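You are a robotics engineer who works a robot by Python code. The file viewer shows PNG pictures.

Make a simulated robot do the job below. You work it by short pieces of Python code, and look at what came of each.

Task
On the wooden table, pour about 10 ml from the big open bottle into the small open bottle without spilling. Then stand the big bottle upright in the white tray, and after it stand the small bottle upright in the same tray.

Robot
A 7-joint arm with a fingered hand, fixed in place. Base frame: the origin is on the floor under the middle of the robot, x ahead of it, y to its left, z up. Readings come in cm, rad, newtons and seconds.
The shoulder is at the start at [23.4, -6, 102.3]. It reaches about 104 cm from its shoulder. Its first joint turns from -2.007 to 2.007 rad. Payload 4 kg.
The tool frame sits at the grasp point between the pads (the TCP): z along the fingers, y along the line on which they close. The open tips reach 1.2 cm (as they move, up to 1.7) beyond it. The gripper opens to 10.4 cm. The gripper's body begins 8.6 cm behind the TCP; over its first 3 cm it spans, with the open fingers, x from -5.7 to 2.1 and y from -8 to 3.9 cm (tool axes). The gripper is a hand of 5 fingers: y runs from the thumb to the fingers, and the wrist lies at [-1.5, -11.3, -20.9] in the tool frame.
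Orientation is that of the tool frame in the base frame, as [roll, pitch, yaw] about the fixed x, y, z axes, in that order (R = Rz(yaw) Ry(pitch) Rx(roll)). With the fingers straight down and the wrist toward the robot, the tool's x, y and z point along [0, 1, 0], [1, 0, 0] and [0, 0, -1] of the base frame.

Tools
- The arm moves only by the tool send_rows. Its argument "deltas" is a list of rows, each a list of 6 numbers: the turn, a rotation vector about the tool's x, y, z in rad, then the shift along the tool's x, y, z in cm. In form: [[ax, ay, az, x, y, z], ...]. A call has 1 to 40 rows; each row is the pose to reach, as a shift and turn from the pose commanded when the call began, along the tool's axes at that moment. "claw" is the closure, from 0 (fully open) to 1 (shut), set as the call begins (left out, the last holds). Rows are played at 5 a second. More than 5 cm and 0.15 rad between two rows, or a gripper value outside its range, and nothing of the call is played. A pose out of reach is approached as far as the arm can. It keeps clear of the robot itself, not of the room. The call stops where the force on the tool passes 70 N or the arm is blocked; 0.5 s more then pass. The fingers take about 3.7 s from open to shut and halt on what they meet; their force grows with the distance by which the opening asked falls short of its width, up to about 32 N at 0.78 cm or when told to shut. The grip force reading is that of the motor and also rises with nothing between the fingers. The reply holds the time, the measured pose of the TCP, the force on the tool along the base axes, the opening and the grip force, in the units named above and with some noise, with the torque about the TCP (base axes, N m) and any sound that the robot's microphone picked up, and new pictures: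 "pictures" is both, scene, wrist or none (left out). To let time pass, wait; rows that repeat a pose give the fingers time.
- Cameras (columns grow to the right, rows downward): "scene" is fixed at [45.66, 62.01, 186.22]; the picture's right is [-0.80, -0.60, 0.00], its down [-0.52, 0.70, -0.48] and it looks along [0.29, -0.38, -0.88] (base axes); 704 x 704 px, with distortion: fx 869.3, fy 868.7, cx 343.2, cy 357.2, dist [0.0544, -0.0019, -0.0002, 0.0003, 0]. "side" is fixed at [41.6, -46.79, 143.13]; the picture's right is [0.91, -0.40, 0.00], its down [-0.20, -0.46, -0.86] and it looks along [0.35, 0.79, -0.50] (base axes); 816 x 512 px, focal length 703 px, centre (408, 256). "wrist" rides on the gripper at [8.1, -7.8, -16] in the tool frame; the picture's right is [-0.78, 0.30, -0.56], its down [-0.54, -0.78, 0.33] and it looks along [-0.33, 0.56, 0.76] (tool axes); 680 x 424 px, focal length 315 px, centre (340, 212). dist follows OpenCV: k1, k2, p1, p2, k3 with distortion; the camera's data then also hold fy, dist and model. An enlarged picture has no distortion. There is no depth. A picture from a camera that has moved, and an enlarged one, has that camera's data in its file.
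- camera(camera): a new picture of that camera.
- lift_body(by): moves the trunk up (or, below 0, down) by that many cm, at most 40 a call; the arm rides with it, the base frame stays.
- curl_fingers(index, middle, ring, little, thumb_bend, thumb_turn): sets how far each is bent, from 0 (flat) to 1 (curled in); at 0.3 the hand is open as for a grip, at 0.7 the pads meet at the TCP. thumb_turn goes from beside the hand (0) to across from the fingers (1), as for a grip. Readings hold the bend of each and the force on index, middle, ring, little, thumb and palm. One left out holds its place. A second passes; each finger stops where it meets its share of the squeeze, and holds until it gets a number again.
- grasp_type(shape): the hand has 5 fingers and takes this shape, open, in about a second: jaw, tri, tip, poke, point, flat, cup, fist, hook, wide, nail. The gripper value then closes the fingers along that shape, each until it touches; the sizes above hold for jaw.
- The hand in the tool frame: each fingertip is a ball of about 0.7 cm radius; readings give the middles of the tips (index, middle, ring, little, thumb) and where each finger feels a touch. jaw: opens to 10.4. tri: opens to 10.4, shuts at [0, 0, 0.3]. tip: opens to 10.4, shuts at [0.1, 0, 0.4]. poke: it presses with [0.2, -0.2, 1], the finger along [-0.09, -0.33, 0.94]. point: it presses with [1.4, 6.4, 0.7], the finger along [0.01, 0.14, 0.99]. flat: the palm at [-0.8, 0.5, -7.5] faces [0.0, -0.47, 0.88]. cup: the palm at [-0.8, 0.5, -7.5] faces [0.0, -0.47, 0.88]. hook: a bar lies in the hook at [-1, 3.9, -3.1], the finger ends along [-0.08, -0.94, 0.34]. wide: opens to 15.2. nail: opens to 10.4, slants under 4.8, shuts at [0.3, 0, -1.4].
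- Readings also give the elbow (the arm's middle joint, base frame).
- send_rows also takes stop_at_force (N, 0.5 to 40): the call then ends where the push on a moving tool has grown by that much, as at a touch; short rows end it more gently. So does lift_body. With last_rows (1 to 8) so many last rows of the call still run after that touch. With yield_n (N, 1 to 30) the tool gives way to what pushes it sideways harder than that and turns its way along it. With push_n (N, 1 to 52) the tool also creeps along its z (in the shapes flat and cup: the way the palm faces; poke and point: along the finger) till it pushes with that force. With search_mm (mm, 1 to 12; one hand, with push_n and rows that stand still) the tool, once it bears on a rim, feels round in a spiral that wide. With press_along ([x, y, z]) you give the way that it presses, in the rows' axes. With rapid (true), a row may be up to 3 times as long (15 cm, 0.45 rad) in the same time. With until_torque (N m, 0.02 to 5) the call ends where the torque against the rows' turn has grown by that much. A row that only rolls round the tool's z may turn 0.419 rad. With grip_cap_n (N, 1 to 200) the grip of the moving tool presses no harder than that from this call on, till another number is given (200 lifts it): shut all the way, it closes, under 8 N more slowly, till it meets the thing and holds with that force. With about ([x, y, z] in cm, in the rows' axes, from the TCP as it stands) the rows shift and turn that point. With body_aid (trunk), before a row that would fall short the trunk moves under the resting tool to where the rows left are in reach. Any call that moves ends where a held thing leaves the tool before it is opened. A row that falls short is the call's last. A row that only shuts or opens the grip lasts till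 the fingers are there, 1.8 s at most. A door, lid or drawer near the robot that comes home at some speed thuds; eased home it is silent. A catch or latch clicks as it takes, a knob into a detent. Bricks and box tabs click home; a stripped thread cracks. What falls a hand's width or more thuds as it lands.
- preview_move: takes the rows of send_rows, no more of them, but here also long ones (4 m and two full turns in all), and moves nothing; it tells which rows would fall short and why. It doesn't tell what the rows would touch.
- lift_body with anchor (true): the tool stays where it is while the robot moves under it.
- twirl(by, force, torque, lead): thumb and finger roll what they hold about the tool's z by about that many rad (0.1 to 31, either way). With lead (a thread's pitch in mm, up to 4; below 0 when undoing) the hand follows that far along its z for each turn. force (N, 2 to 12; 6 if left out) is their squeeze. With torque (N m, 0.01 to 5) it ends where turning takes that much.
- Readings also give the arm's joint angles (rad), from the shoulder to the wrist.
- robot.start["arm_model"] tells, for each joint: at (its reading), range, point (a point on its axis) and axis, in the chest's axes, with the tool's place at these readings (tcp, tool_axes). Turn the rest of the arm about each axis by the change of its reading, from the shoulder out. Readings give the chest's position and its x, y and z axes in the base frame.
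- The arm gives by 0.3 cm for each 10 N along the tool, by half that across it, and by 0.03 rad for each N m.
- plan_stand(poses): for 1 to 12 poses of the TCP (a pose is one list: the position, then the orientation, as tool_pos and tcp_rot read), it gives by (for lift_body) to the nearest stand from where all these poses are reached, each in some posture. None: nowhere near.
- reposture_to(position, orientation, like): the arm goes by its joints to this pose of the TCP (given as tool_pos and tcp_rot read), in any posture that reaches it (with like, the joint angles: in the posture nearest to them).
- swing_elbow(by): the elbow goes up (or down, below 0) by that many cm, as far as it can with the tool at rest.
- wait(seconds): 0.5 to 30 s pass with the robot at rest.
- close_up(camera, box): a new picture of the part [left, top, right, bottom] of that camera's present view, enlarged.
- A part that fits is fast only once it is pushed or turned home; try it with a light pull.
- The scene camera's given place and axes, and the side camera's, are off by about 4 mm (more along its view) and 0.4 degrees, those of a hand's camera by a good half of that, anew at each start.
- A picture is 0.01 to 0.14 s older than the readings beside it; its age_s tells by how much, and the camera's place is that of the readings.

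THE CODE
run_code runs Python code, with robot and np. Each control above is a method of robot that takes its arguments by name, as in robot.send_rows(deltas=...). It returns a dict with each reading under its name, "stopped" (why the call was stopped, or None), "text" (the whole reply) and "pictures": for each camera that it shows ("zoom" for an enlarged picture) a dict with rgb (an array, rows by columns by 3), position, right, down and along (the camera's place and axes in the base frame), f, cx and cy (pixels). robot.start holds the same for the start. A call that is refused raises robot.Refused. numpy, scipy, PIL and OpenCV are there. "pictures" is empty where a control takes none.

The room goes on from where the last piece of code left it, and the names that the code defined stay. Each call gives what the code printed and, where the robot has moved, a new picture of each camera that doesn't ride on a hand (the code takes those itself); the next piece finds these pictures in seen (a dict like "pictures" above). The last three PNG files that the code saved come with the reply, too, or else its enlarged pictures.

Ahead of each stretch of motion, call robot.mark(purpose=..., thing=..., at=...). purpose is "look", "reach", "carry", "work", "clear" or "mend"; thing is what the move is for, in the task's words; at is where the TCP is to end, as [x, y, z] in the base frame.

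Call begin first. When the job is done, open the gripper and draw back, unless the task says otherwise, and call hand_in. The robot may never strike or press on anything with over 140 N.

Request:
begin()

```text
The code runs in /workdir/runs/start0.
clock: 0.0
tool_pos: [26.85, 55.31, 108.35]
tcp_rot: [3.141, -0.002, 1.571]
force: [-0.4, -0.4, 0.4]
ft_torque: [0.01, 0.04, -0.04]
grip_width: 10.39
grasp_force: 0.1
shape: jaw
bend: [0.3, 0.3, 0.3, 0.3, 0.3, 0.97]
finger forces: [0.1, 0.0, 0.0, 0.0, 0.1, 0.1]
fingertips: [[0.66, 5.87, 0.32], [-1.0, 5.88, 0.38], [-2.9, 5.86, -0.01], [-4.3, 5.71, -1.82], [-0.03, -5.92, 0.26]]
joint angles: [-1.133, 0.642, 0.927, 1.417, 2.07, -1.67, -1.021]
elbow: [32.2, 19.82, 134.89]
trunk travel left (down, up): [-55.8, 35.2]
chest position: [23.45, 0.05, 102.24]
chest axes: [[1.0, 0.0, -0.0006], [0.0, 1.0, -0.0008], [0.0006, 0.0008, 1.0]]
at 0 s; pictures: scene, side
```

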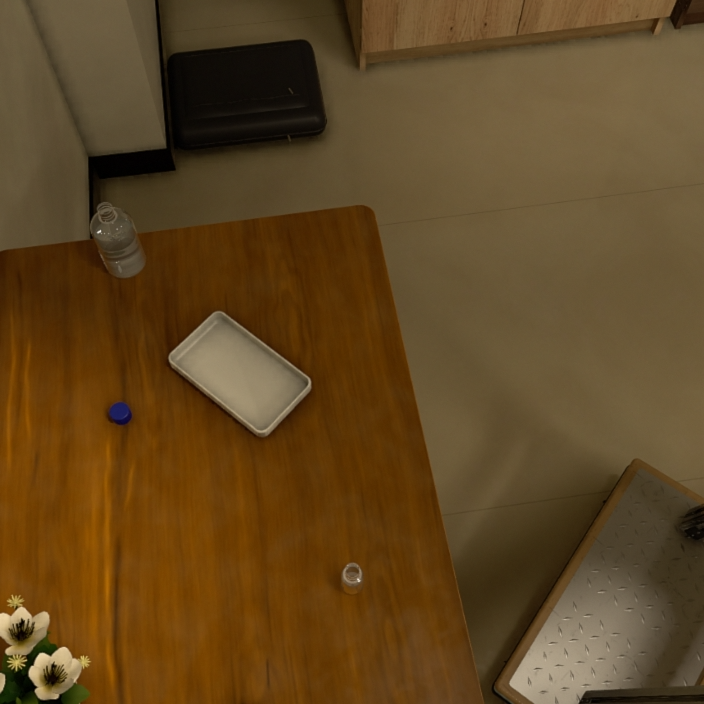

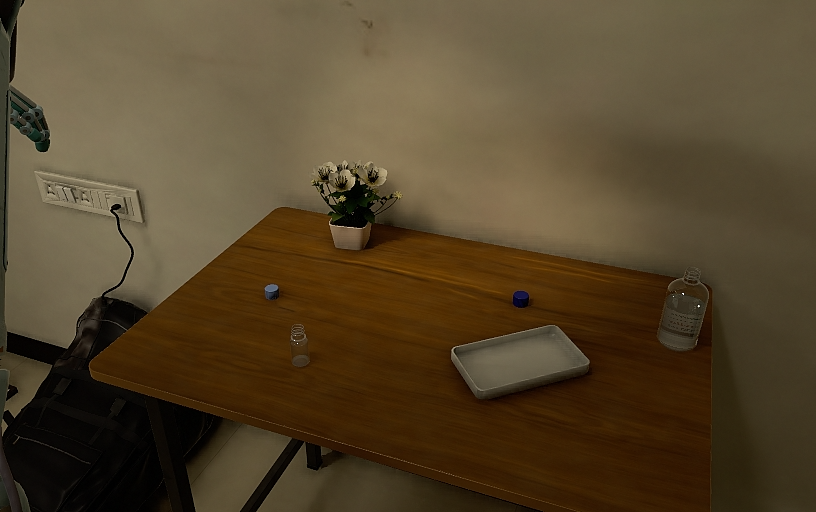

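```python
import json
s=robot.start
for k,v in s.items():
    if k not in('pictures','text'): print(k,v)
for k,v in s['pictures'].items():
    print(k,{a:b for a,b in v.items() if a!='rgb'})
from PIL import Image
def save(p,n): Image.fromarray(np.asarray(p['rgb']).astype('uint8')).save(n)
z1=robot.close_up(camera='side',box=[630,255,735,360])['pictures']['zoom']; save(z1,'z1.png')
z2=robot.close_up(camera='side',box=[260,305,340,385])['pictures']['zoom']; save(z2,'z2.png')
z3=robot.close_up(camera='scene',box=[60,180,180,300])['pictures']['zoom']; save(z3,'z3.png')
for z in (z1,z2,z3): print({a:b for a,b in z.items() if a!='rgb'},z['rgb'].shape)
```

```text
stopped None
clock 0.0
tool_pos [26.85, 55.31, 108.35]
tcp_rot [3.141, -0.002, 1.571]
force [-0.4, -0.4, 0.4]
ft_torque [0.01, 0.04, -0.04]
grip_width 10.39
grasp_force 0.1
shape jaw
bend [0.3, 0.3, 0.3, 0.3, 0.3, 0.97]
finger forces [0.1, 0.0, 0.0, 0.0, 0.1, 0.1]
fingertips [[0.66, 5.87, 0.32], [-1.0, 5.88, 0.38], [-2.9, 5.86, -0.01], [-4.3, 5.71, -1.82], [-0.03, -5.92, 0.26]]
joint angles [-1.133, 0.642, 0.927, 1.417, 2.07, -1.67, -1.021]
elbow [32.2, 19.82, 134.89]
trunk travel left (down, up) [-55.8, 35.2]
chest position [23.45, 0.05, 102.24]
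chest axes [[1.0, 0.0, -0.0006], [0.0, 1.0, -0.0008], [0.0006, 0.0008, 1.0]]
arm_model {'at': [-1.13342, 0.64193, 0.9259, 1.41773, 2.07066, -1.67063, -1.02084], 'range': [[-1.95477, 1.95477], [-0.31416, 2.70526], [-2.56563, 2.56563], [0.03491, 2.56563], [-2.86234, 2.86234], [-2.00713, 2.00713], [-3.00197, 3.00197]], 'point': [[-0.06, -6.07, -9.95], [-0.06, -6.08, 0.05], [3.15, 0.81, 10.24], [8.58, 19.99, 32.59], [4.19, 31.87, 33.18], [-7.96, 53.56, 27.22], [-3.75, 53.57, 21.63]], 'axis': [[0.0006, 0.0008, -1.0], [-0.9059, 0.4235, -0.0002], [0.2531, 0.5418, 0.8015], [-0.8159, -0.3257, 0.4778], [-0.4752, 0.8484, -0.2332], [0.6801, 0.5223, 0.5144], [0.6028, 0.0009, -0.7979]], 'slides': [False, False, False, False, False, False, False], 'tcp': [3.41, 55.09, 6.31], 'tool_axes': [[-0.0002, 1.0, 0.001], [1.0, 0.0002, 0.0012], [0.0012, 0.001, -1.0]]}
scene {'position': array([ 45.66,  62.01, 186.22]), 'right': array([-0.8022, -0.5971,  0.    ]), 'down': array([-0.5246,  0.7047, -0.4776]), 'along': array([ 0.2852, -0.3831, -0.8786]), 'f': 869.3, 'cx': 343.2, 'cy': 357.2, 'fy': 868.7, 'dist': array([ 0.0544, -0.0019, -0.0002,  0.0003,  0.    ]), 'model': 'radial', 'age_s': 0.052}
wrist {'position': array([ 19.23,  63.39, 124.37]), 'right': array([ 0.2948, -0.7765,  0.5568]), 'down': array([-0.7766, -0.5343, -0.3339]), 'along': array([ 0.5568, -0.334 , -0.7606]), 'f': 315.4, 'cx': 340.0, 'cy': 212.0, 'age_s': 0.022}
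side {'position': array([ 41.6 , -46.79, 143.13]), 'right': array([ 0.9149, -0.4038,  0.    ]), 'down': array([-0.2033, -0.4606, -0.864 ]), 'along': array([ 0.3489,  0.7905, -0.5034]), 'f': 703.4, 'cx': 408.0, 'cy': 256.0, 'age_s': 0.064}
{'position': array([ 41.6 , -46.79, 143.13]), 'right': array([ 0.9149, -0.4038,  0.    ]), 'down': array([-0.2033, -0.4606, -0.864 ]), 'along': array([ 0.3489,  0.7905, -0.5034]), 'f': 3429.7, 'cx': -930.5, 'cy': 4.9, 'age_s': 0.064} (512, 816, 3)
{'position': array([ 41.6 , -46.79, 143.13]), 'right': array([ 0.9149, -0.4038,  0.    ]), 'down': array([-0.2033, -0.4606, -0.864 ]), 'along': array([ 0.3489,  0.7905, -0.5034]), 'f': 4501.5, 'cx': 1099.2, 'cy': -313.6, 'age_s': 0.064} (512, 816, 3)
{'position': array([ 45.66,  62.01, 186.22]), 'right': array([-0.8022, -0.5971,  0.    ]), 'down': array([-0.5246,  0.7047, -0.4776]), 'along': array([ 0.2852, -0.3831, -0.8786]), 'f': 5111.3, 'cx': 1657.8, 'cy': 1038.4, 'age_s': 0.052} (704, 704, 3)
at 0 s; pictures: z1.png, z2.png, z3.png
```

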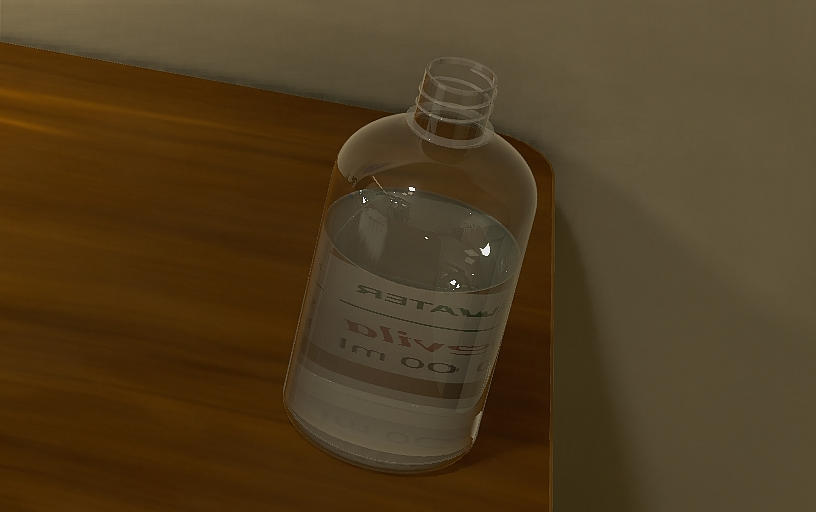

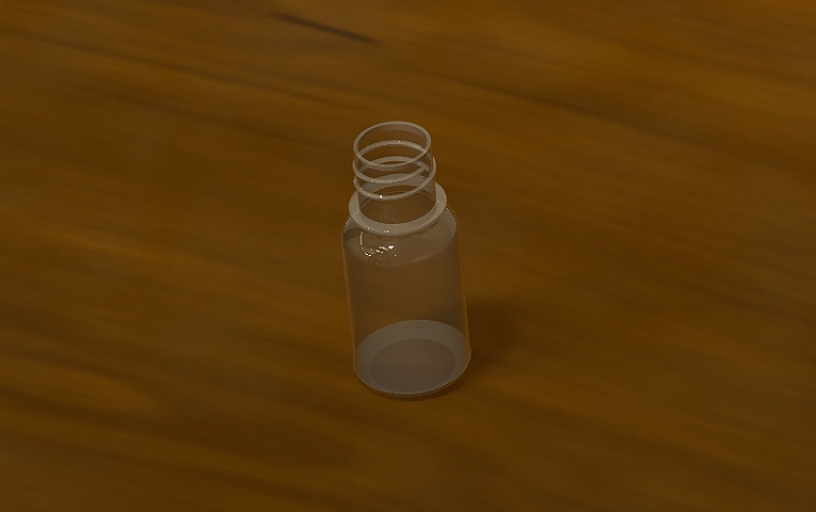

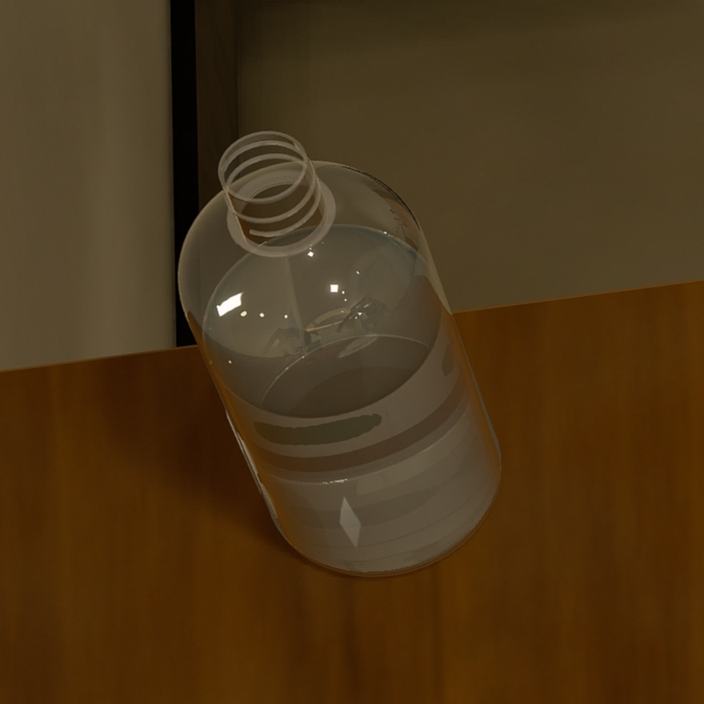

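```python
z4=robot.close_up(camera='scene',box=[310,536,394,620])['pictures']['zoom']; save(z4,'z4.png')
z5=robot.close_up(camera='scene',box=[155,290,325,460])['pictures']['zoom']; save(z5,'z5.png')
z6=robot.close_up(camera='side',box=[435,310,605,410])['pictures']['zoom']; save(z6,'z6.png')
for z in (z4,z5,z6): print({a:b for a,b in z.items() if a in('f','cx','cy')},z['rgb'].shape)
```

```text
{'f': 7305.4, 'cx': 278.1, 'cy': -1497.7} (704, 704, 3)
{'f': 3600.0, 'cx': 778.4, 'cy': 278.1} (704, 704, 3)
{'f': 3376.1, 'cx': -129.6, 'cy': -243.2} (512, 816, 3)
at 0 s; pictures: z4.png, z5.png, z6.png
```

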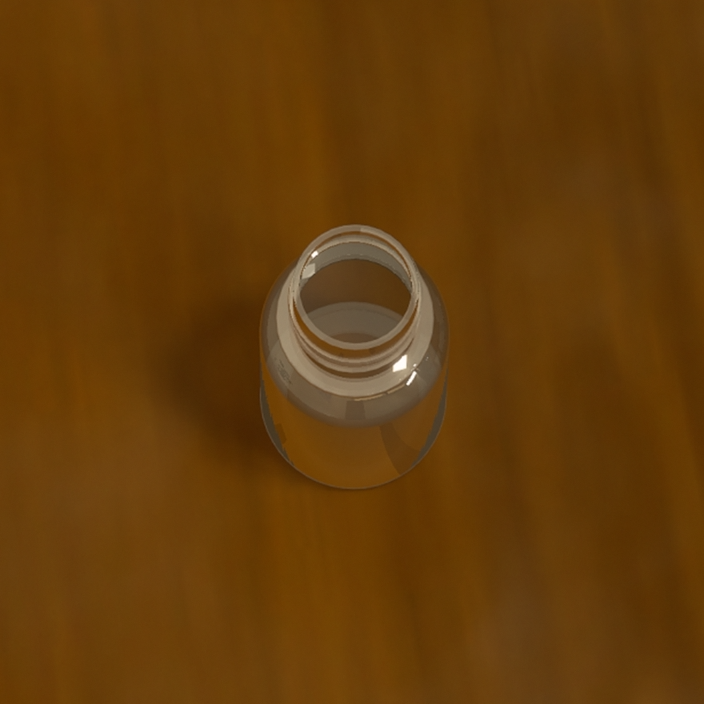

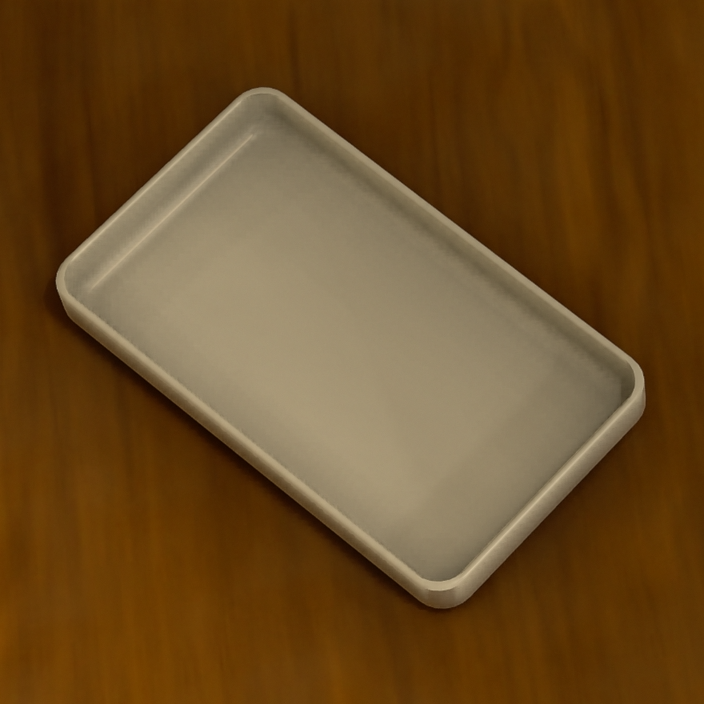

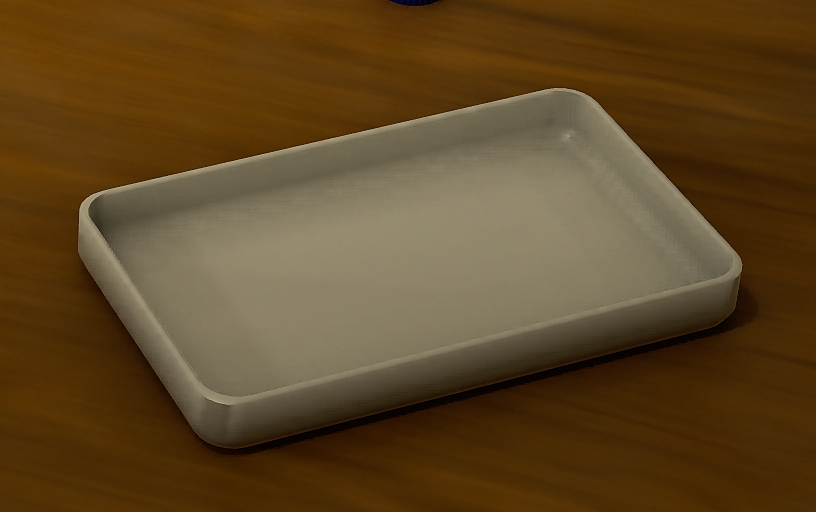

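```python
import cv2
def ray(p,u,v):
    if 'dist' in p and p.get('dist') is not None:
        K=np.array([[p['f'],0,p['cx']],[0,p['fy'],p['cy']],[0,0,1]])
        x,y=cv2.undistortPoints(np.array([[[u,v]]],float),K,np.array(p['dist']))[0,0]
    else: x,y=(u-p['cx'])/p['f'],(v-p['cy'])/p['f']
    d=np.array(p['along'])+x*np.array(p['right'])+y*np.array(p['down'])
    return np.array(p['position'],float),d/np.linalg.norm(d)
def tri(*rs):
    A=np.zeros((3,3));b=np.zeros(3)
    for o,d in rs:
        M=np.eye(3)-np.outer(d,d);A+=M;b+=M@o
    X=np.linalg.solve(A,b)
    return X,[round(float(np.linalg.norm(np.cross(X-o,d))),2) for o,d in rs]
def onz(p,u,v,z):
    o,d=ray(p,u,v);return o+d*(z-o[2])/d[2]
def proj(p,X):
    X=np.atleast_2d(X)-np.array(p['position'])
    x=X@p['right']/(X@p['along']);y=X@p['down']/(X@p['along'])
    if p.get('dist') is not None:
        k1,k2,p1,p2,k3=p['dist'];r2=x*x+y*y;k=1+k1*r2+k2*r2*r2
        x,y=x*k+2*p1*x*y+p2*(r2+2*x*x),y*k+p1*(r2+2*y*y)+2*p2*x*y
    return np.c_[p['cx']+p['f']*x,p['cy']+p.get('fy',p['f'])*y]
np.set_printoptions(precision=3,suppress=True,linewidth=150)
sc=s['pictures']['scene'];sd=s['pictures']['side']
print('big mouth',tri(ray(z1,462,75),ray(z3,263,167)))
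print('small mouth',tri(ray(z2,392.5,144),ray(z4,356,286)))
print('small bottom',tri(ray(z2,413,361),ray(z4,353,397)))
print('blue cap',tri(ray(sd,521,295),ray(sc,120,411)))
for a,b in [((257,90),(738,272)),((58,280),(570,90)),((438,588),(83,200)),((642,376),(212,402))]:
    print('tray',tri(ray(z5,*a),ray(z6,*b)))
save(s['pictures']['wrist'],'w.png')
```

```text
big mouth (array([119.19 ,  19.816,  87.01 ]), [0.28, 0.28])
small mouth (array([61.331, 38.904, 80.366]), [0.13, 0.13])
small bottom (array([61.317, 38.893, 73.888]), [0.13, 0.13])
blue cap (array([101.355,  39.271,  75.415]), [0.18, 0.18])
tray (array([100.895,  18.913,  75.516]), [0.34, 0.34])
tray (array([101.334,  29.027,  75.735]), [0.3, 0.3])
tray (array([83.323, 30.153, 75.825]), [0.24, 0.24])
tray (array([82.563, 19.879, 75.842]), [0.39, 0.39])
at 0 s; pictures: w.png
```

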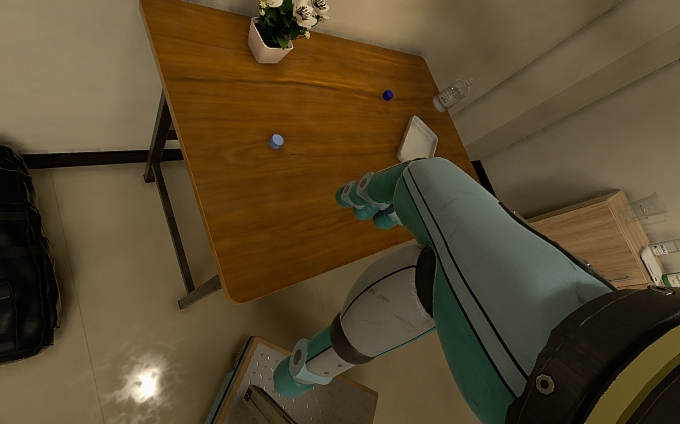

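```python
ZT=73.6
for n,p,uv in [('side near-left',sd,(88,368)),('side far-left',sd,(278,205)),('side far-right',sd,(713,282)),('side right edge',sd,(711,500)),('side near edge',sd,(540,502)),('scene corner',sc,(374,204)),('scene near edge',sc,(483,700)),('scene right edge',sc,(0,251))]:
    print(n,onz(p,*uv,ZT))
print('lightblue cap',onz(sd,272,295,ZT),'pot',onz(sd,350,243,ZT))
def enh(p,box=None,k=2,g=0.6):
    a=np.asarray(p['rgb']).astype(float)
    if box: a=a[box[1]:box[3],box[0]:box[2]]
    a=(np.clip(a/np.percentile(a,99.7),0,1)**g*255).astype('uint8')
    return cv2.resize(a,None,fx=k,fy=k,interpolation=cv2.INTER_CUBIC)
def grid(p,box,k,name,step=20,g=0.8,curves=()):
    a=enh(p,box,k,g).copy()
    for u in range((box[0]//step+1)*step,box[2],step):
        x=int((u-box[0]+.5)*k);cv2.line(a,(x,0),(x,8),(0,255,255),1);cv2.putText(a,str(u),(x-12,20),0,0.35,(0,255,255),1)
    for v in range((box[1]//step+1)*step,box[3],step):
        y=int((v-box[1]+.5)*k);cv2.line(a,(0,y),(8,y),(0,255,255),1);cv2.putText(a,str(v),(10,y+4),0,0.35,(0,255,255),1)
    for c,col in curves:
        for u,v in proj(p,c): cv2.circle(a,(int((u-box[0]+.5)*k),int((v-box[1]+.5)*k)),1,col,-1)
    Image.fromarray(a).save(name);return a
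def circ(c,r,ax=(0,0,1),n=48):
    ax=np.array(ax,float);ax/=np.linalg.norm(ax);e=np.cross(ax,[0.3,0.9,0.1]);e/=np.linalg.norm(e);f=np.cross(ax,e)
    t=np.linspace(0,2*np.pi,n,endpoint=False)[:,None];return np.array(c)+r*(np.cos(t)*e+np.sin(t)*f)
m1=onz(z1,462,75,87.0);m3=onz(z3,263,167,87.0);print(m1,m3)
def bigc(m): return [(circ(m,1.08),(255,0,0)),(circ(m-[0,0,13.1],3.15),(0,255,0)),(circ(m-[0,0,6.3],3.1),(0,0,255)),(circ(m-[0,0,4.3],3.15),(255,0,255))]
grid(z1,[250,30,570,500],2,'a.png',curves=bigc(m1));grid(z3,[150,110,530,600],2,'b.png',curves=bigc(m3))
```

```text
side near-left [30.786 50.932 73.6  ]
side far-left [72.291 94.954 73.6  ]
side far-right [137.464  30.929  73.6  ]
side right edge [99.821 -7.244 73.6  ]
side near edge [80.396  0.996 73.6  ]
scene corner [ 95.154 -12.867  73.6  ]
scene near edge [40.626 40.58  73.6  ]
scene right edge [136.595  29.794  73.6  ]
lightblue cap [61.872 59.533 73.6  ] pot [81.144 71.935 73.6  ]
[118.752  19.69   87.   ] [119.535  19.655  87.   ]
at 0 s; pictures: a.png, b.png
```

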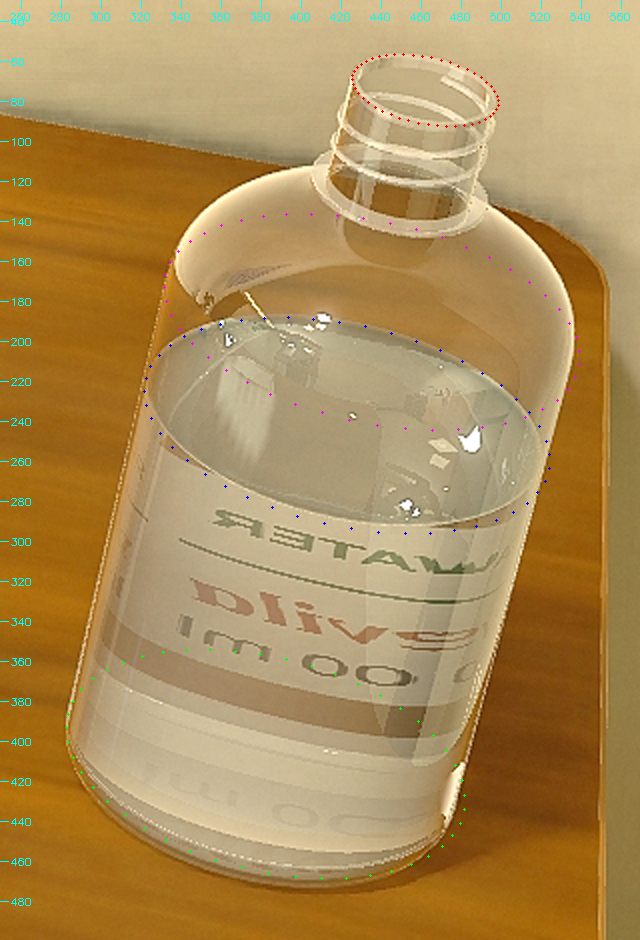

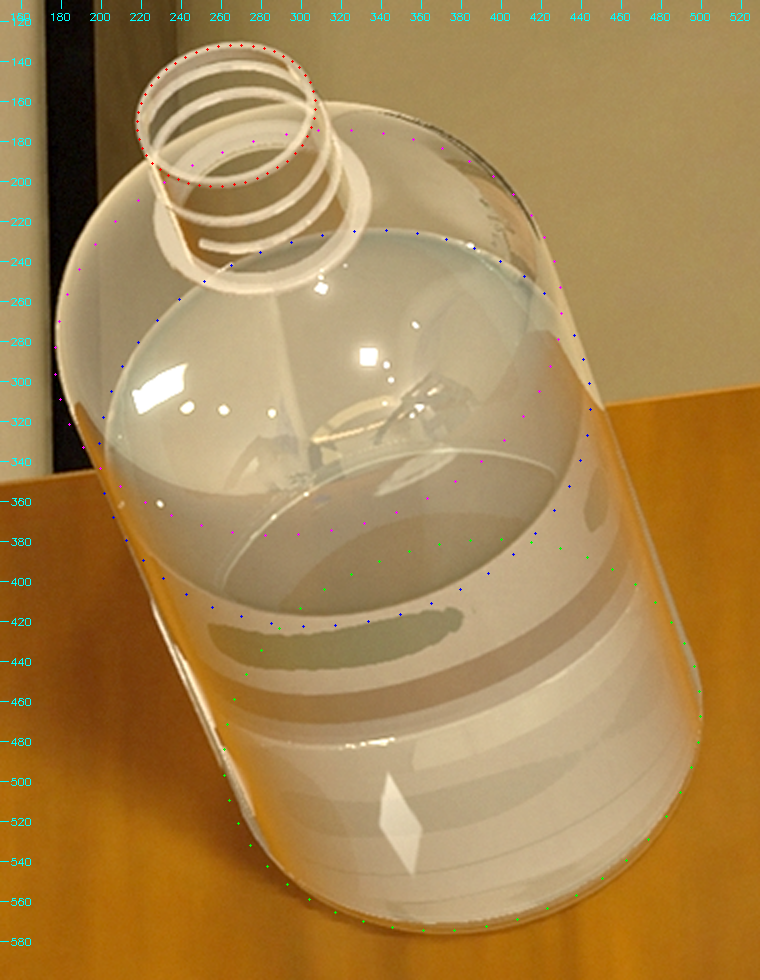

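```python
from scipy.spatial.transform import Rotation as Ro, Slerp
from scipy.optimize import least_squares
# inner profile by depth below mouth
def rin(d):
    d=np.asarray(d,float)
    sh=0.97+(3.02-0.97)*np.sqrt(np.clip(1-((4.0-d)/2.0)**2,0,1))
    return np.where(d<2.0,0.97,np.where(d<4.0,sh,3.02))
dd=np.arange(0.01,13.25,0.02);rr=rin(dd)
print('cap',(np.pi*rr**2).sum()*.02,'fill',(np.pi*rr**2)[dd>6.2].sum()*.02)
def hold(th,h=0):
    # volume under the plane through the lip (+h)
    y=(h+dd*np.cos(th))/np.sin(th)-0.97
    c=np.clip(y/rr,-1,1);return (rr**2*(np.pi/2+np.arcsin(c)+c*np.sqrt(1-c*c))).sum()*.02
for t in range(60,86,2): print(t,round(hold(np.radians(t)),1),round(hold(np.radians(t),.2),1))
am=s['arm_model'];q0=np.array(am['at']);P=np.array(am['point']);AX=np.array(am['axis']);RNG=np.array(am['range'])
def fk(q,chest=np.array([23.45,0.05,102.24])):
    R=np.eye(3);t=np.zeros(3);pts=[]
    for i in range(7):
        pts.append(R@P[i]+t+chest)
        Ri=Ro.from_rotvec(AX[i]/np.linalg.norm(AX[i])*(q[i]-q0[i])).as_matrix()
        t=R@(P[i]-Ri@P[i])+t;R=R@Ri
    return R@np.array(am['tcp'])+t+chest,R@np.array(am['tool_axes']).T,np.array(pts)
print(fk(np.zeros(7)))
def side(az,pitch):
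    a,p=np.radians([az,pitch]);z=np.array([np.cos(a)*np.cos(p),np.sin(a)*np.cos(p),-np.sin(p)]);y=np.array([np.sin(a),-np.cos(a),0]);return np.c_[np.cross(y,z),y,z]
def rpy(R): return Ro.from_matrix(R).as_euler('xyz')
B=np.array([119.2,19.75,73.6])
for az in (25,35,45,55):
  for pit in (10,20):
    R=side(az,pit);p=B+[0,0,8]+R[:,2]*2
    print(az,pit,robot.plan_stand(poses=[list(map(float,np.r_[p,rpy(R)]))])['text'])
```

```text
cap 313.80502193783485 fill 201.71417473011442
60 288.4 293.8
62 283.7 289.7
64 278.4 284.9
66 272.0 279.3
68 264.5 272.7
70 255.5 264.6
72 244.4 254.8
74 230.6 242.5
76 214.7 227.4
78 197.7 210.9
80 180.0 193.6
82 162.0 175.7
84 144.0 157.6
(array([ 26.85 ,  -4.616, 205.817]), array([[-0.   , -0.799,  0.601],
       [ 1.   , -0.001, -0.001],
       [ 0.001,  0.601,  0.799]]), array([[ 23.39 ,  -6.02 ,  92.29 ],
       [ 23.385,  -6.034, 102.29 ],
       [ 23.376,  -6.037, 115.003],
       [ 27.361,  -6.058, 144.684],
       [ 23.343,  -6.073, 156.71 ],
       [ 23.331,  -6.094, 182.275],
       [ 23.336,  -6.107, 189.273]]))
25 10 by: -30.0
25 20 by: -20.0
35 10 by: -30.0
35 20 by: -20.0
45 10 by: -30.0
45 20 by: -20.0
55 10 by: -30.0
55 20 by: -20.0
at 0 s; pictures: scene, side
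```

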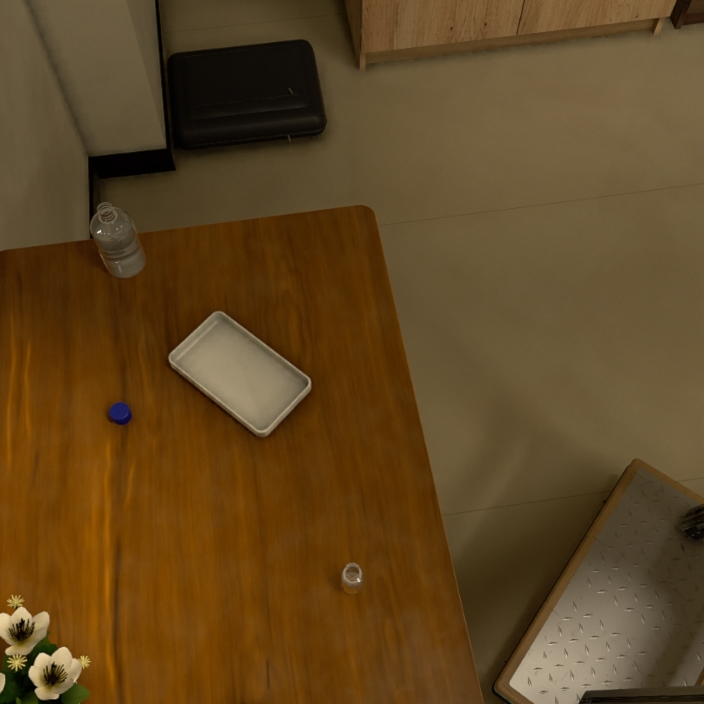

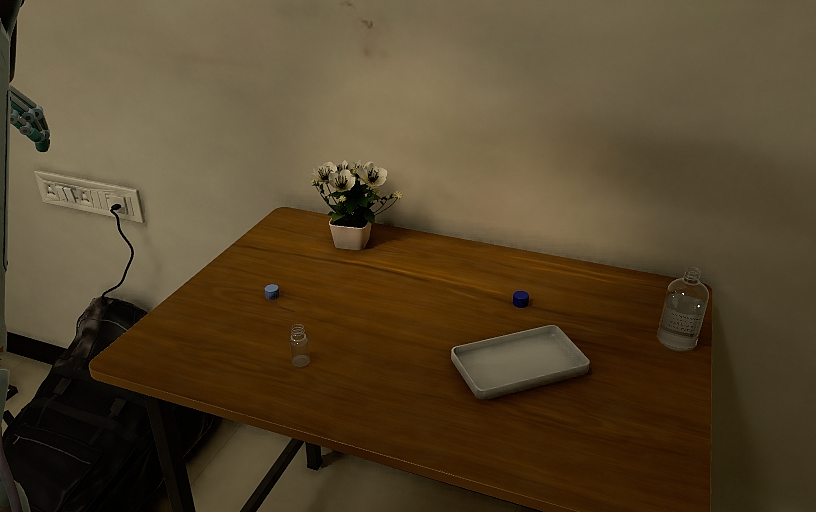

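```python
def ps(p,R): 
    r=robot.plan_stand(poses=[list(map(float,np.r_[p,rpy(R)]))]);return r['text']
W=np.array([-1.5,-11.3,-20.9])
R=side(28,0)
for z in (60,85,110):
    print(z,[(x,ps([x,-6,z],R)) for x in (112,116,120,124,128,132,136,144)])
for az in (15,30,43,60):
  print(az,[(pit,ps(B+[0,0,8]+side(az,pit)[:,2]*2,side(az,pit))) for pit in (0,15,20,25,30,40)])
```

```text
code6:7: UserWarning: Gimbal lock detected. Setting third angle to zero since it is not possible to uniquely determine all angles.
  print(z,[(x,ps([x,-6,z],R)) for x in (112,116,120,124,128,132,136,144)])
60 [(112, 'by: -30.0'), (116, 'by: -30.0'), (120, 'by: -50.0'), (124, 'by: -50.0'), (128, 'by: -50.0'), (132, 'by: -50.0'), (136, 'by: None'), (144, 'by: None')]
85 [(112, 'by: -10.0'), (116, 'by: -30.0'), (120, 'by: -30.0'), (124, 'by: -30.0'), (128, 'by: -30.0'), (132, 'by: None'), (136, 'by: None'), (144, 'by: None')]
110 [(112, 'by: 0.0'), (116, 'by: 0.0'), (120, 'by: 0.0'), (124, 'by: None'), (128, 'by: None'), (132, 'by: None'), (136, 'by: None'), (144, 'by: None')]
code6:9: UserWarning: Gimbal lock detected. Setting third angle to zero since it is not possible to uniquely determine all angles.
  print(az,[(pit,ps(B+[0,0,8]+side(az,pit)[:,2]*2,side(az,pit))) for pit in (0,15,20,25,30,40)])
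15 [(0, 'by: None'), (15, 'by: None'), (20, 'by: None'), (25, 'by: None'), (30, 'by: None'), (40, 'by: None')]
30 [(0, 'by: -30.0'), (15, 'by: -20.0'), (20, 'by: -20.0'), (25, 'by: -20.0'), (30, 'by: None'), (40, 'by: None')]
43 [(0, 'by: -30.0'), (15, 'by: -30.0'), (20, 'by: -20.0'), (25, 'by: -20.0'), (30, 'by: -20.0'), (40, 'by: None')]
60 [(0, 'by: -30.0'), (15, 'by: -30.0'), (20, 'by: -20.0'), (25, 'by: -20.0'), (30, 'by: -20.0'), (40, 'by: None')]
at 0 s; pictures: scene, side
```

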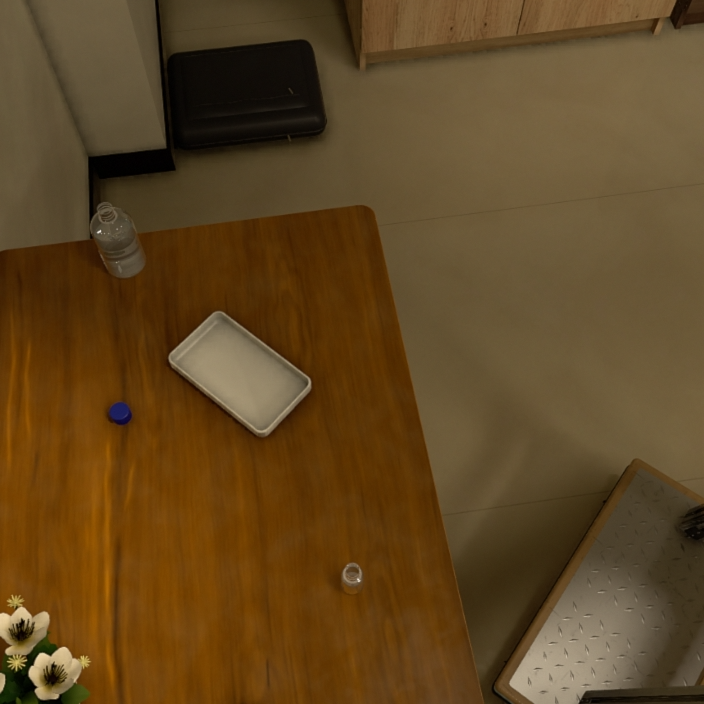

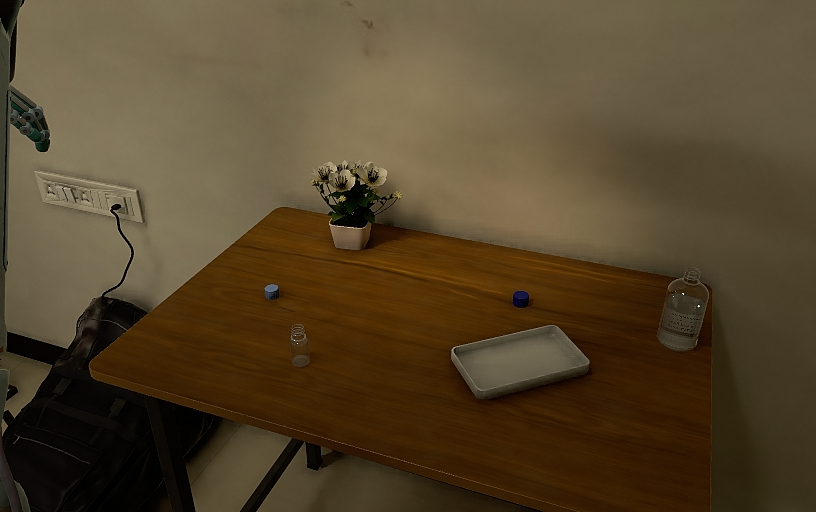

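```python
import warnings;warnings.filterwarnings('ignore')
CUR=[np.array(s['tool_pos']),Ro.from_euler('xyz',[np.pi,0,np.pi/2]).as_matrix()]
def rel(poses,base=None):
    p0,R0=base or CUR
    return [[float(x) for x in np.r_[Ro.from_matrix(R0.T@R).as_rotvec(),R0.T@(np.array(p)-p0)]] for p,R in poses]
R=side(28,0)
print(robot.preview_move(deltas=rel([([70,30,105],side(50,30)),([100,-6,90],R),([112,-6,85],R),([116,-6,85],R),([122,-6,85],R)]))['text'])
R=side(43,20);g=B+[0,0,8]+R[:,2]*2
u=np.array([np.cos(.26),np.sin(.26),0])
r=robot.preview_move(deltas=rel([([70,40,105],side(60,40)),(g-20*u+[0,0,5],R),(g-10*u,R),(g-5*u,R),(g,R)]));print(r)
```

```text
every row is in reach
fingertips at the last pose, as now bent (base frame): [[125.0, -11.1, 85.8], [125.2, -11.1, 84.1], [124.8, -11.3, 82.4], [123.0, -12.0, 80.9], [119.4, -0.8, 85.2]]
{'stopped': None, 'text': 'every row is in reach\nfingertips at the last pose, as now bent (base frame): [[124.9, 17.0, 81.6], [124.6, 16.6, 79.9], [123.9, 16.0, 78.5], [122.1, 14.5, 77.7], [116.7, 25.4, 81.0]]', 'every row is in reach': '', 'fingertips at the last pose, as now bent (base frame)': [[124.9, 17.0, 81.6], [124.6, 16.6, 79.9], [123.9, 16.0, 78.5], [122.1, 14.5, 77.7], [116.7, 25.4, 81.0]], 'pictures': {}}
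at 0 s; pictures: scene, side
```

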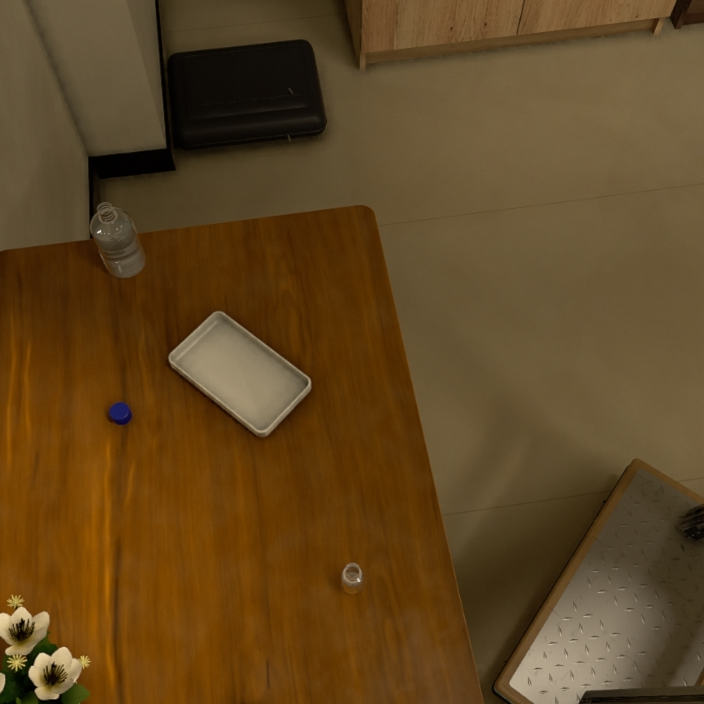

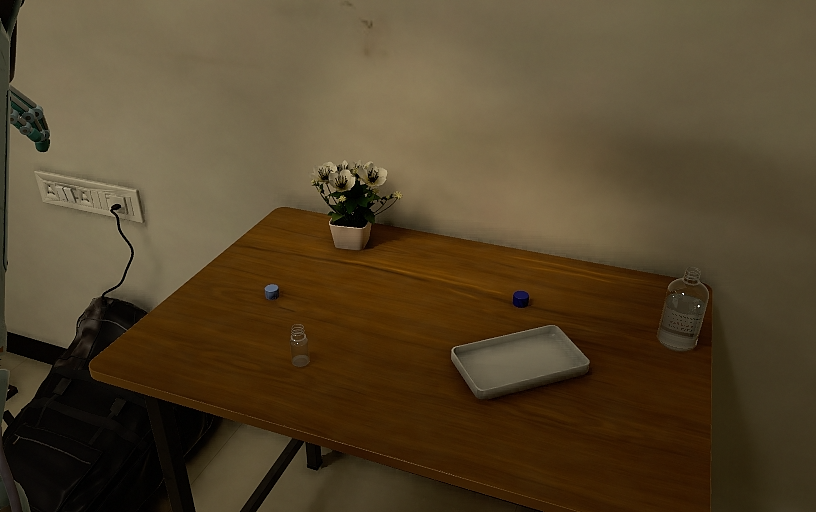

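```python
S=np.array([61.33,38.9,80.37])
PIT=20
def hdir(az): return np.array([np.cos(np.radians(az)),np.sin(np.radians(az)),0])
def pourR(alpha,psi,th):
    R=side(alpha-psi,PIT)
    return Ro.from_rotvec(np.cross([0,0,1],hdir(alpha))*np.radians(th)).as_matrix()@R
def lip_tool(psi,up=5.5,zc=-2.0):
    R=side(0,PIT);return np.array([0,0,zc])+R.T@(np.array([0,0,up])+0.97*hdir(psi))
Rg=side(43,PIT);g=B+[0,0,8]+Rg[:,2]*2
for ex in (0.5,1,1.5,2.5):
    print(ex,robot.preview_move(deltas=rel([([70,35,100],side(65,50)),(g-10*hdir(38)+[0,0,2],Rg),(g+ex*hdir(15),Rg)]))['text'].split('\n')[:-1])
for alpha in (120,140,160):
    psi=40;L=lip_tool(psi)
    ps_=[([70,35,100],side(65,50)),(g-10*hdir(38)+[0,0,2],Rg),(g,Rg),(g+[-3,-1,7],Rg)]
    for th,dz,back in ((0,10,8),(45,5,3),(70,1.5,.5),(82,.8,.3),(45,5,3),(0,11,8)):
        R=pourR(alpha,psi,th);ps_.append((S+[0,0,dz]-back*hdir(alpha)-R@L,R))
    R=side(52,PIT);ps_.append((np.array([96.5,24.3,82])+R[:,2]*2,R))
    print(alpha,robot.preview_move(deltas=rel(ps_))['text'].split('\n')[:-1])
    # own estimate of joints, elbow free, least change
    q=q0.copy();prev=CUR
    for p,R in ps_:
        sl=Slerp([0,1],Ro.from_matrix([prev[1],R]))
        for t in np.linspace(0,1,9)[1:]:
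            pt=(1-t)*np.array(prev[0])+t*np.array(p);Rt=sl(t).as_matrix();qq=q.copy()
            def f(x):
                a,b,pts=fk(x);return np.r_[a-pt,30*Ro.from_matrix(b@Rt.T).as_rotvec(),0.5*(x-qq)]
            q=least_squares(f,np.clip(q,RNG[:,0]+1e-4,RNG[:,1]-1e-4),bounds=(RNG[:,0],RNG[:,1]),max_nfev=15).x
        prev=(p,R)
        if alpha==140: print(q,fk(q)[2][3],fk(q)[2][5])
```

```text
0.5 ['every row is in reach']
1 ['every row is in reach']
1.5 ['would fall short: row 3 (row 3: the arm is stretched; short by 0.4 cm and 0.0 rad; the last pose is in reach with the trunk moved by -5.0 cm; with body_aid the robot looks for a place from which the rows are in reach)']
2.5 ['would fall short: row 3 (row 3: the arm is stretched; short by 1.4 cm and 0.0 rad; the last pose is in reach with the trunk moved by -5.0 cm; with body_aid the robot looks for a place from which the rows are in reach)']
120 ['every row is in reach']
140 ['every row is in reach']
[-0.281  0.386  0.646  2.122  1.29  -0.658 -0.064] [ 40.87    1.506 140.377] [ 53.55   26.573 115.075]
[ 0.09   1.283  0.595  1.235  0.268 -0.686  0.6  ] [ 65.     -7.54  111.179] [90.198  9.422 88.671]
[-0.155  1.554  0.524  0.531  0.614 -0.376  0.284] [65.01   2.511 99.551] [98.068 15.567 86.665]
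[-0.052  1.312  0.557  0.931  0.536 -0.517  0.382] [ 65.063  -1.721 109.871] [95.083 14.576 93.668]
[ 0.287  1.193  0.907  2.21  -0.466 -0.789  0.578] [ 62.932 -14.431 115.651] [60.199 13.151 89.939]
[-0.09   0.977  0.628  2.274 -0.123 -1.128 -0.006] [ 59.953  -0.385 123.362] [54.885 17.611 90.502]
[-0.32   0.965  0.504  2.284  0.068 -1.345 -0.343] [ 57.733   7.399 123.574] [50.897 20.956 88.951]
[-0.411  0.952  0.452  2.285  0.142 -1.426 -0.496] [ 56.24   10.181 123.99 ] [49.566 22.073 88.729]
[-0.087  0.978  0.631  2.274 -0.122 -1.127 -0.01 ] [ 59.999  -0.472 123.305] [54.882 17.613 90.502]
[ 0.303  1.183  0.934  2.218 -0.442 -0.773  0.562] [ 62.657 -14.934 116.129] [60.197 13.152 90.939]
[ 0.154  1.286  0.826  1.674  0.156 -1.012  0.493] [ 64.789  -9.483 111.611] [76.294 16.873 87.068]
160 ['every row is in reach']
at 0 s; pictures: scene, side
```

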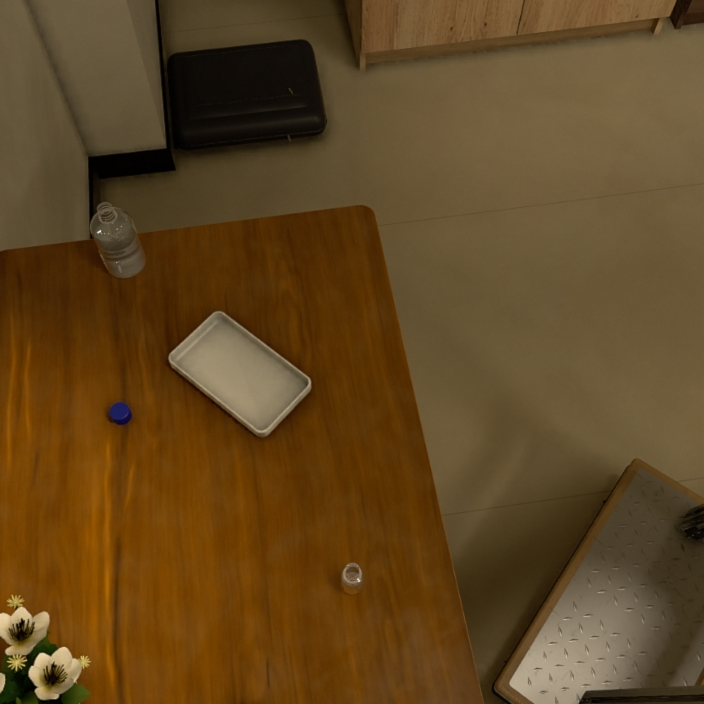

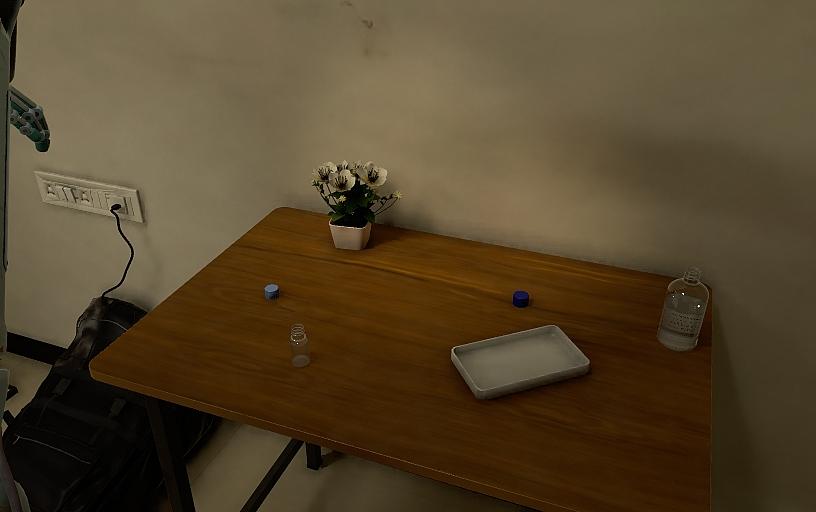

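```python
from scipy.interpolate import CubicSpline, PchipInterpolator
from scipy.spatial.transform import RotationSpline
LOG=[]
def meas(r): return np.array(r['tool_pos']),Ro.from_euler('xyz',r['tcp_rot']).as_matrix()
def ease(n,ramp=0.3):
    t=np.linspace(0,1,2001);v=np.minimum(1,np.minimum(t,1-t)/ramp);v=np.sin(v*np.pi/2)**1.3
    c=np.cumsum(v);c/=c[-1];return np.interp(np.arange(1,n+1)/n,t,c)
def path(ways,v=4.2,w=0.12,ramp=0.3,nmin=3):
    ways=[tuple(CUR)]+list(ways)
    Ps=np.array([x[0] for x in ways],float);Rs=Ro.from_matrix([x[1] for x in ways])
    seg=np.maximum(np.linalg.norm(np.diff(Ps,axis=0),axis=1)/v,(Rs[:-1].inv()*Rs[1:]).magnitude()/w)+1e-6
    T=np.r_[0,np.cumsum(seg)];cs=PchipInterpolator(T,Ps)
    rv=PchipInterpolator(T,(Rs[0].inv()*Rs).as_rotvec())
    n=max(nmin,int(T[-1]))
    while True:
        t=ease(n,ramp)*T[-1];pp=cs(np.r_[0,t]);RR=Rs[0]*Ro.from_rotvec(rv(np.r_[0,t]))
        if np.linalg.norm(np.diff(pp,axis=0),axis=1).max()<=v*1.05 and (RR[:-1].inv()*RR[1:]).magnitude().max()<=w*1.05: break
        n+=1
    return [(pp[i],RR[i].as_matrix()) for i in range(1,n+1)]
def send(poses,quiet=False,**kw):
    r=robot.send_rows(deltas=rel(poses),**kw)
    if r['stopped'] is None: CUR[:]=[np.array(poses[-1][0],float),poses[-1][1]]
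    else: CUR[:]=list(meas(r));print('STOPPED',r['stopped'])
    p,R=meas(r);LOG.append((r['clock'],CUR[0].copy(),CUR[1].copy(),p,R))
    if not quiet: print(r['text']);print('err',p-CUR[0],np.degrees(Ro.from_matrix(R@CUR[1].T).as_rotvec()))
    return r
def L3(p): return [round(float(x),1) for x in p]
pre=g-10*hdir(38)+[0,0,1.5]
pth=path([([72,29,99],side(64,50)),(pre,Rg)],v=4.6)
print(len(pth),robot.preview_move(deltas=rel(pth))['text'])
robot.mark(purpose='reach',thing='big open bottle',at=L3(g))
r1=send(pth,claw=0,pictures='wrist')
w1=r1['pictures']['wrist'];save(w1,'w.png')
a1=robot.close_up(camera='scene',box=[60,160,280,380])['pictures']['zoom'];save(a1,'a.png')
b1=robot.close_up(camera='side',box=[520,230,750,380])['pictures']['zoom'];save(b1,'b.png')
```

```text
28 every row is in reach
fingertips at the last pose, as now bent (base frame): [[117.0, 10.9, 83.1], [116.8, 10.5, 81.4], [116.1, 9.8, 80.0], [114.2, 8.4, 79.2], [108.8, 19.2, 82.5]]
clock: 6.7
tool_pos: [112.71, 14.76, 82.55]
tcp_rot: [3.131, -1.218, 0.759]
force: [0.1, -0.5, 0.7]
ft_torque: [0.02, 0.0, -0.01]
grip_width: 10.39
grasp_force: 0.0
shape: jaw
bend: [0.3, 0.3, 0.3, 0.3, 0.3, 0.97]
finger forces: [0.0, 0.1, 0.0, 0.1, 0.0, 0.0]
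fingertips: [[0.66, 5.87, 0.32], [-1.0, 5.88, 0.38], [-2.9, 5.86, -0.01], [-4.3, 5.71, -1.82], [-0.03, -5.92, 0.26]]
joint angles: [0.087, 1.281, 0.585, 1.239, 0.264, -0.689, 0.611]
elbow: [65.02, -7.59, 111.47]
joints allow a turn about the tool's z of: [1.92, -2.094]
trunk travel left (down, up): [-55.8, 35.2]
chest position: [23.6, 0.05, 102.26]
chest axes: [[1.0, 0.0, -0.0013], [0.0, 1.0, 0.0001], [0.0013, -0.0001, 1.0]]
err [ 0.016 -0.115  0.134] [-0.298  0.013 -0.082]
at 7 s; pictures: scene, side, w.png, a.png, b.png
```

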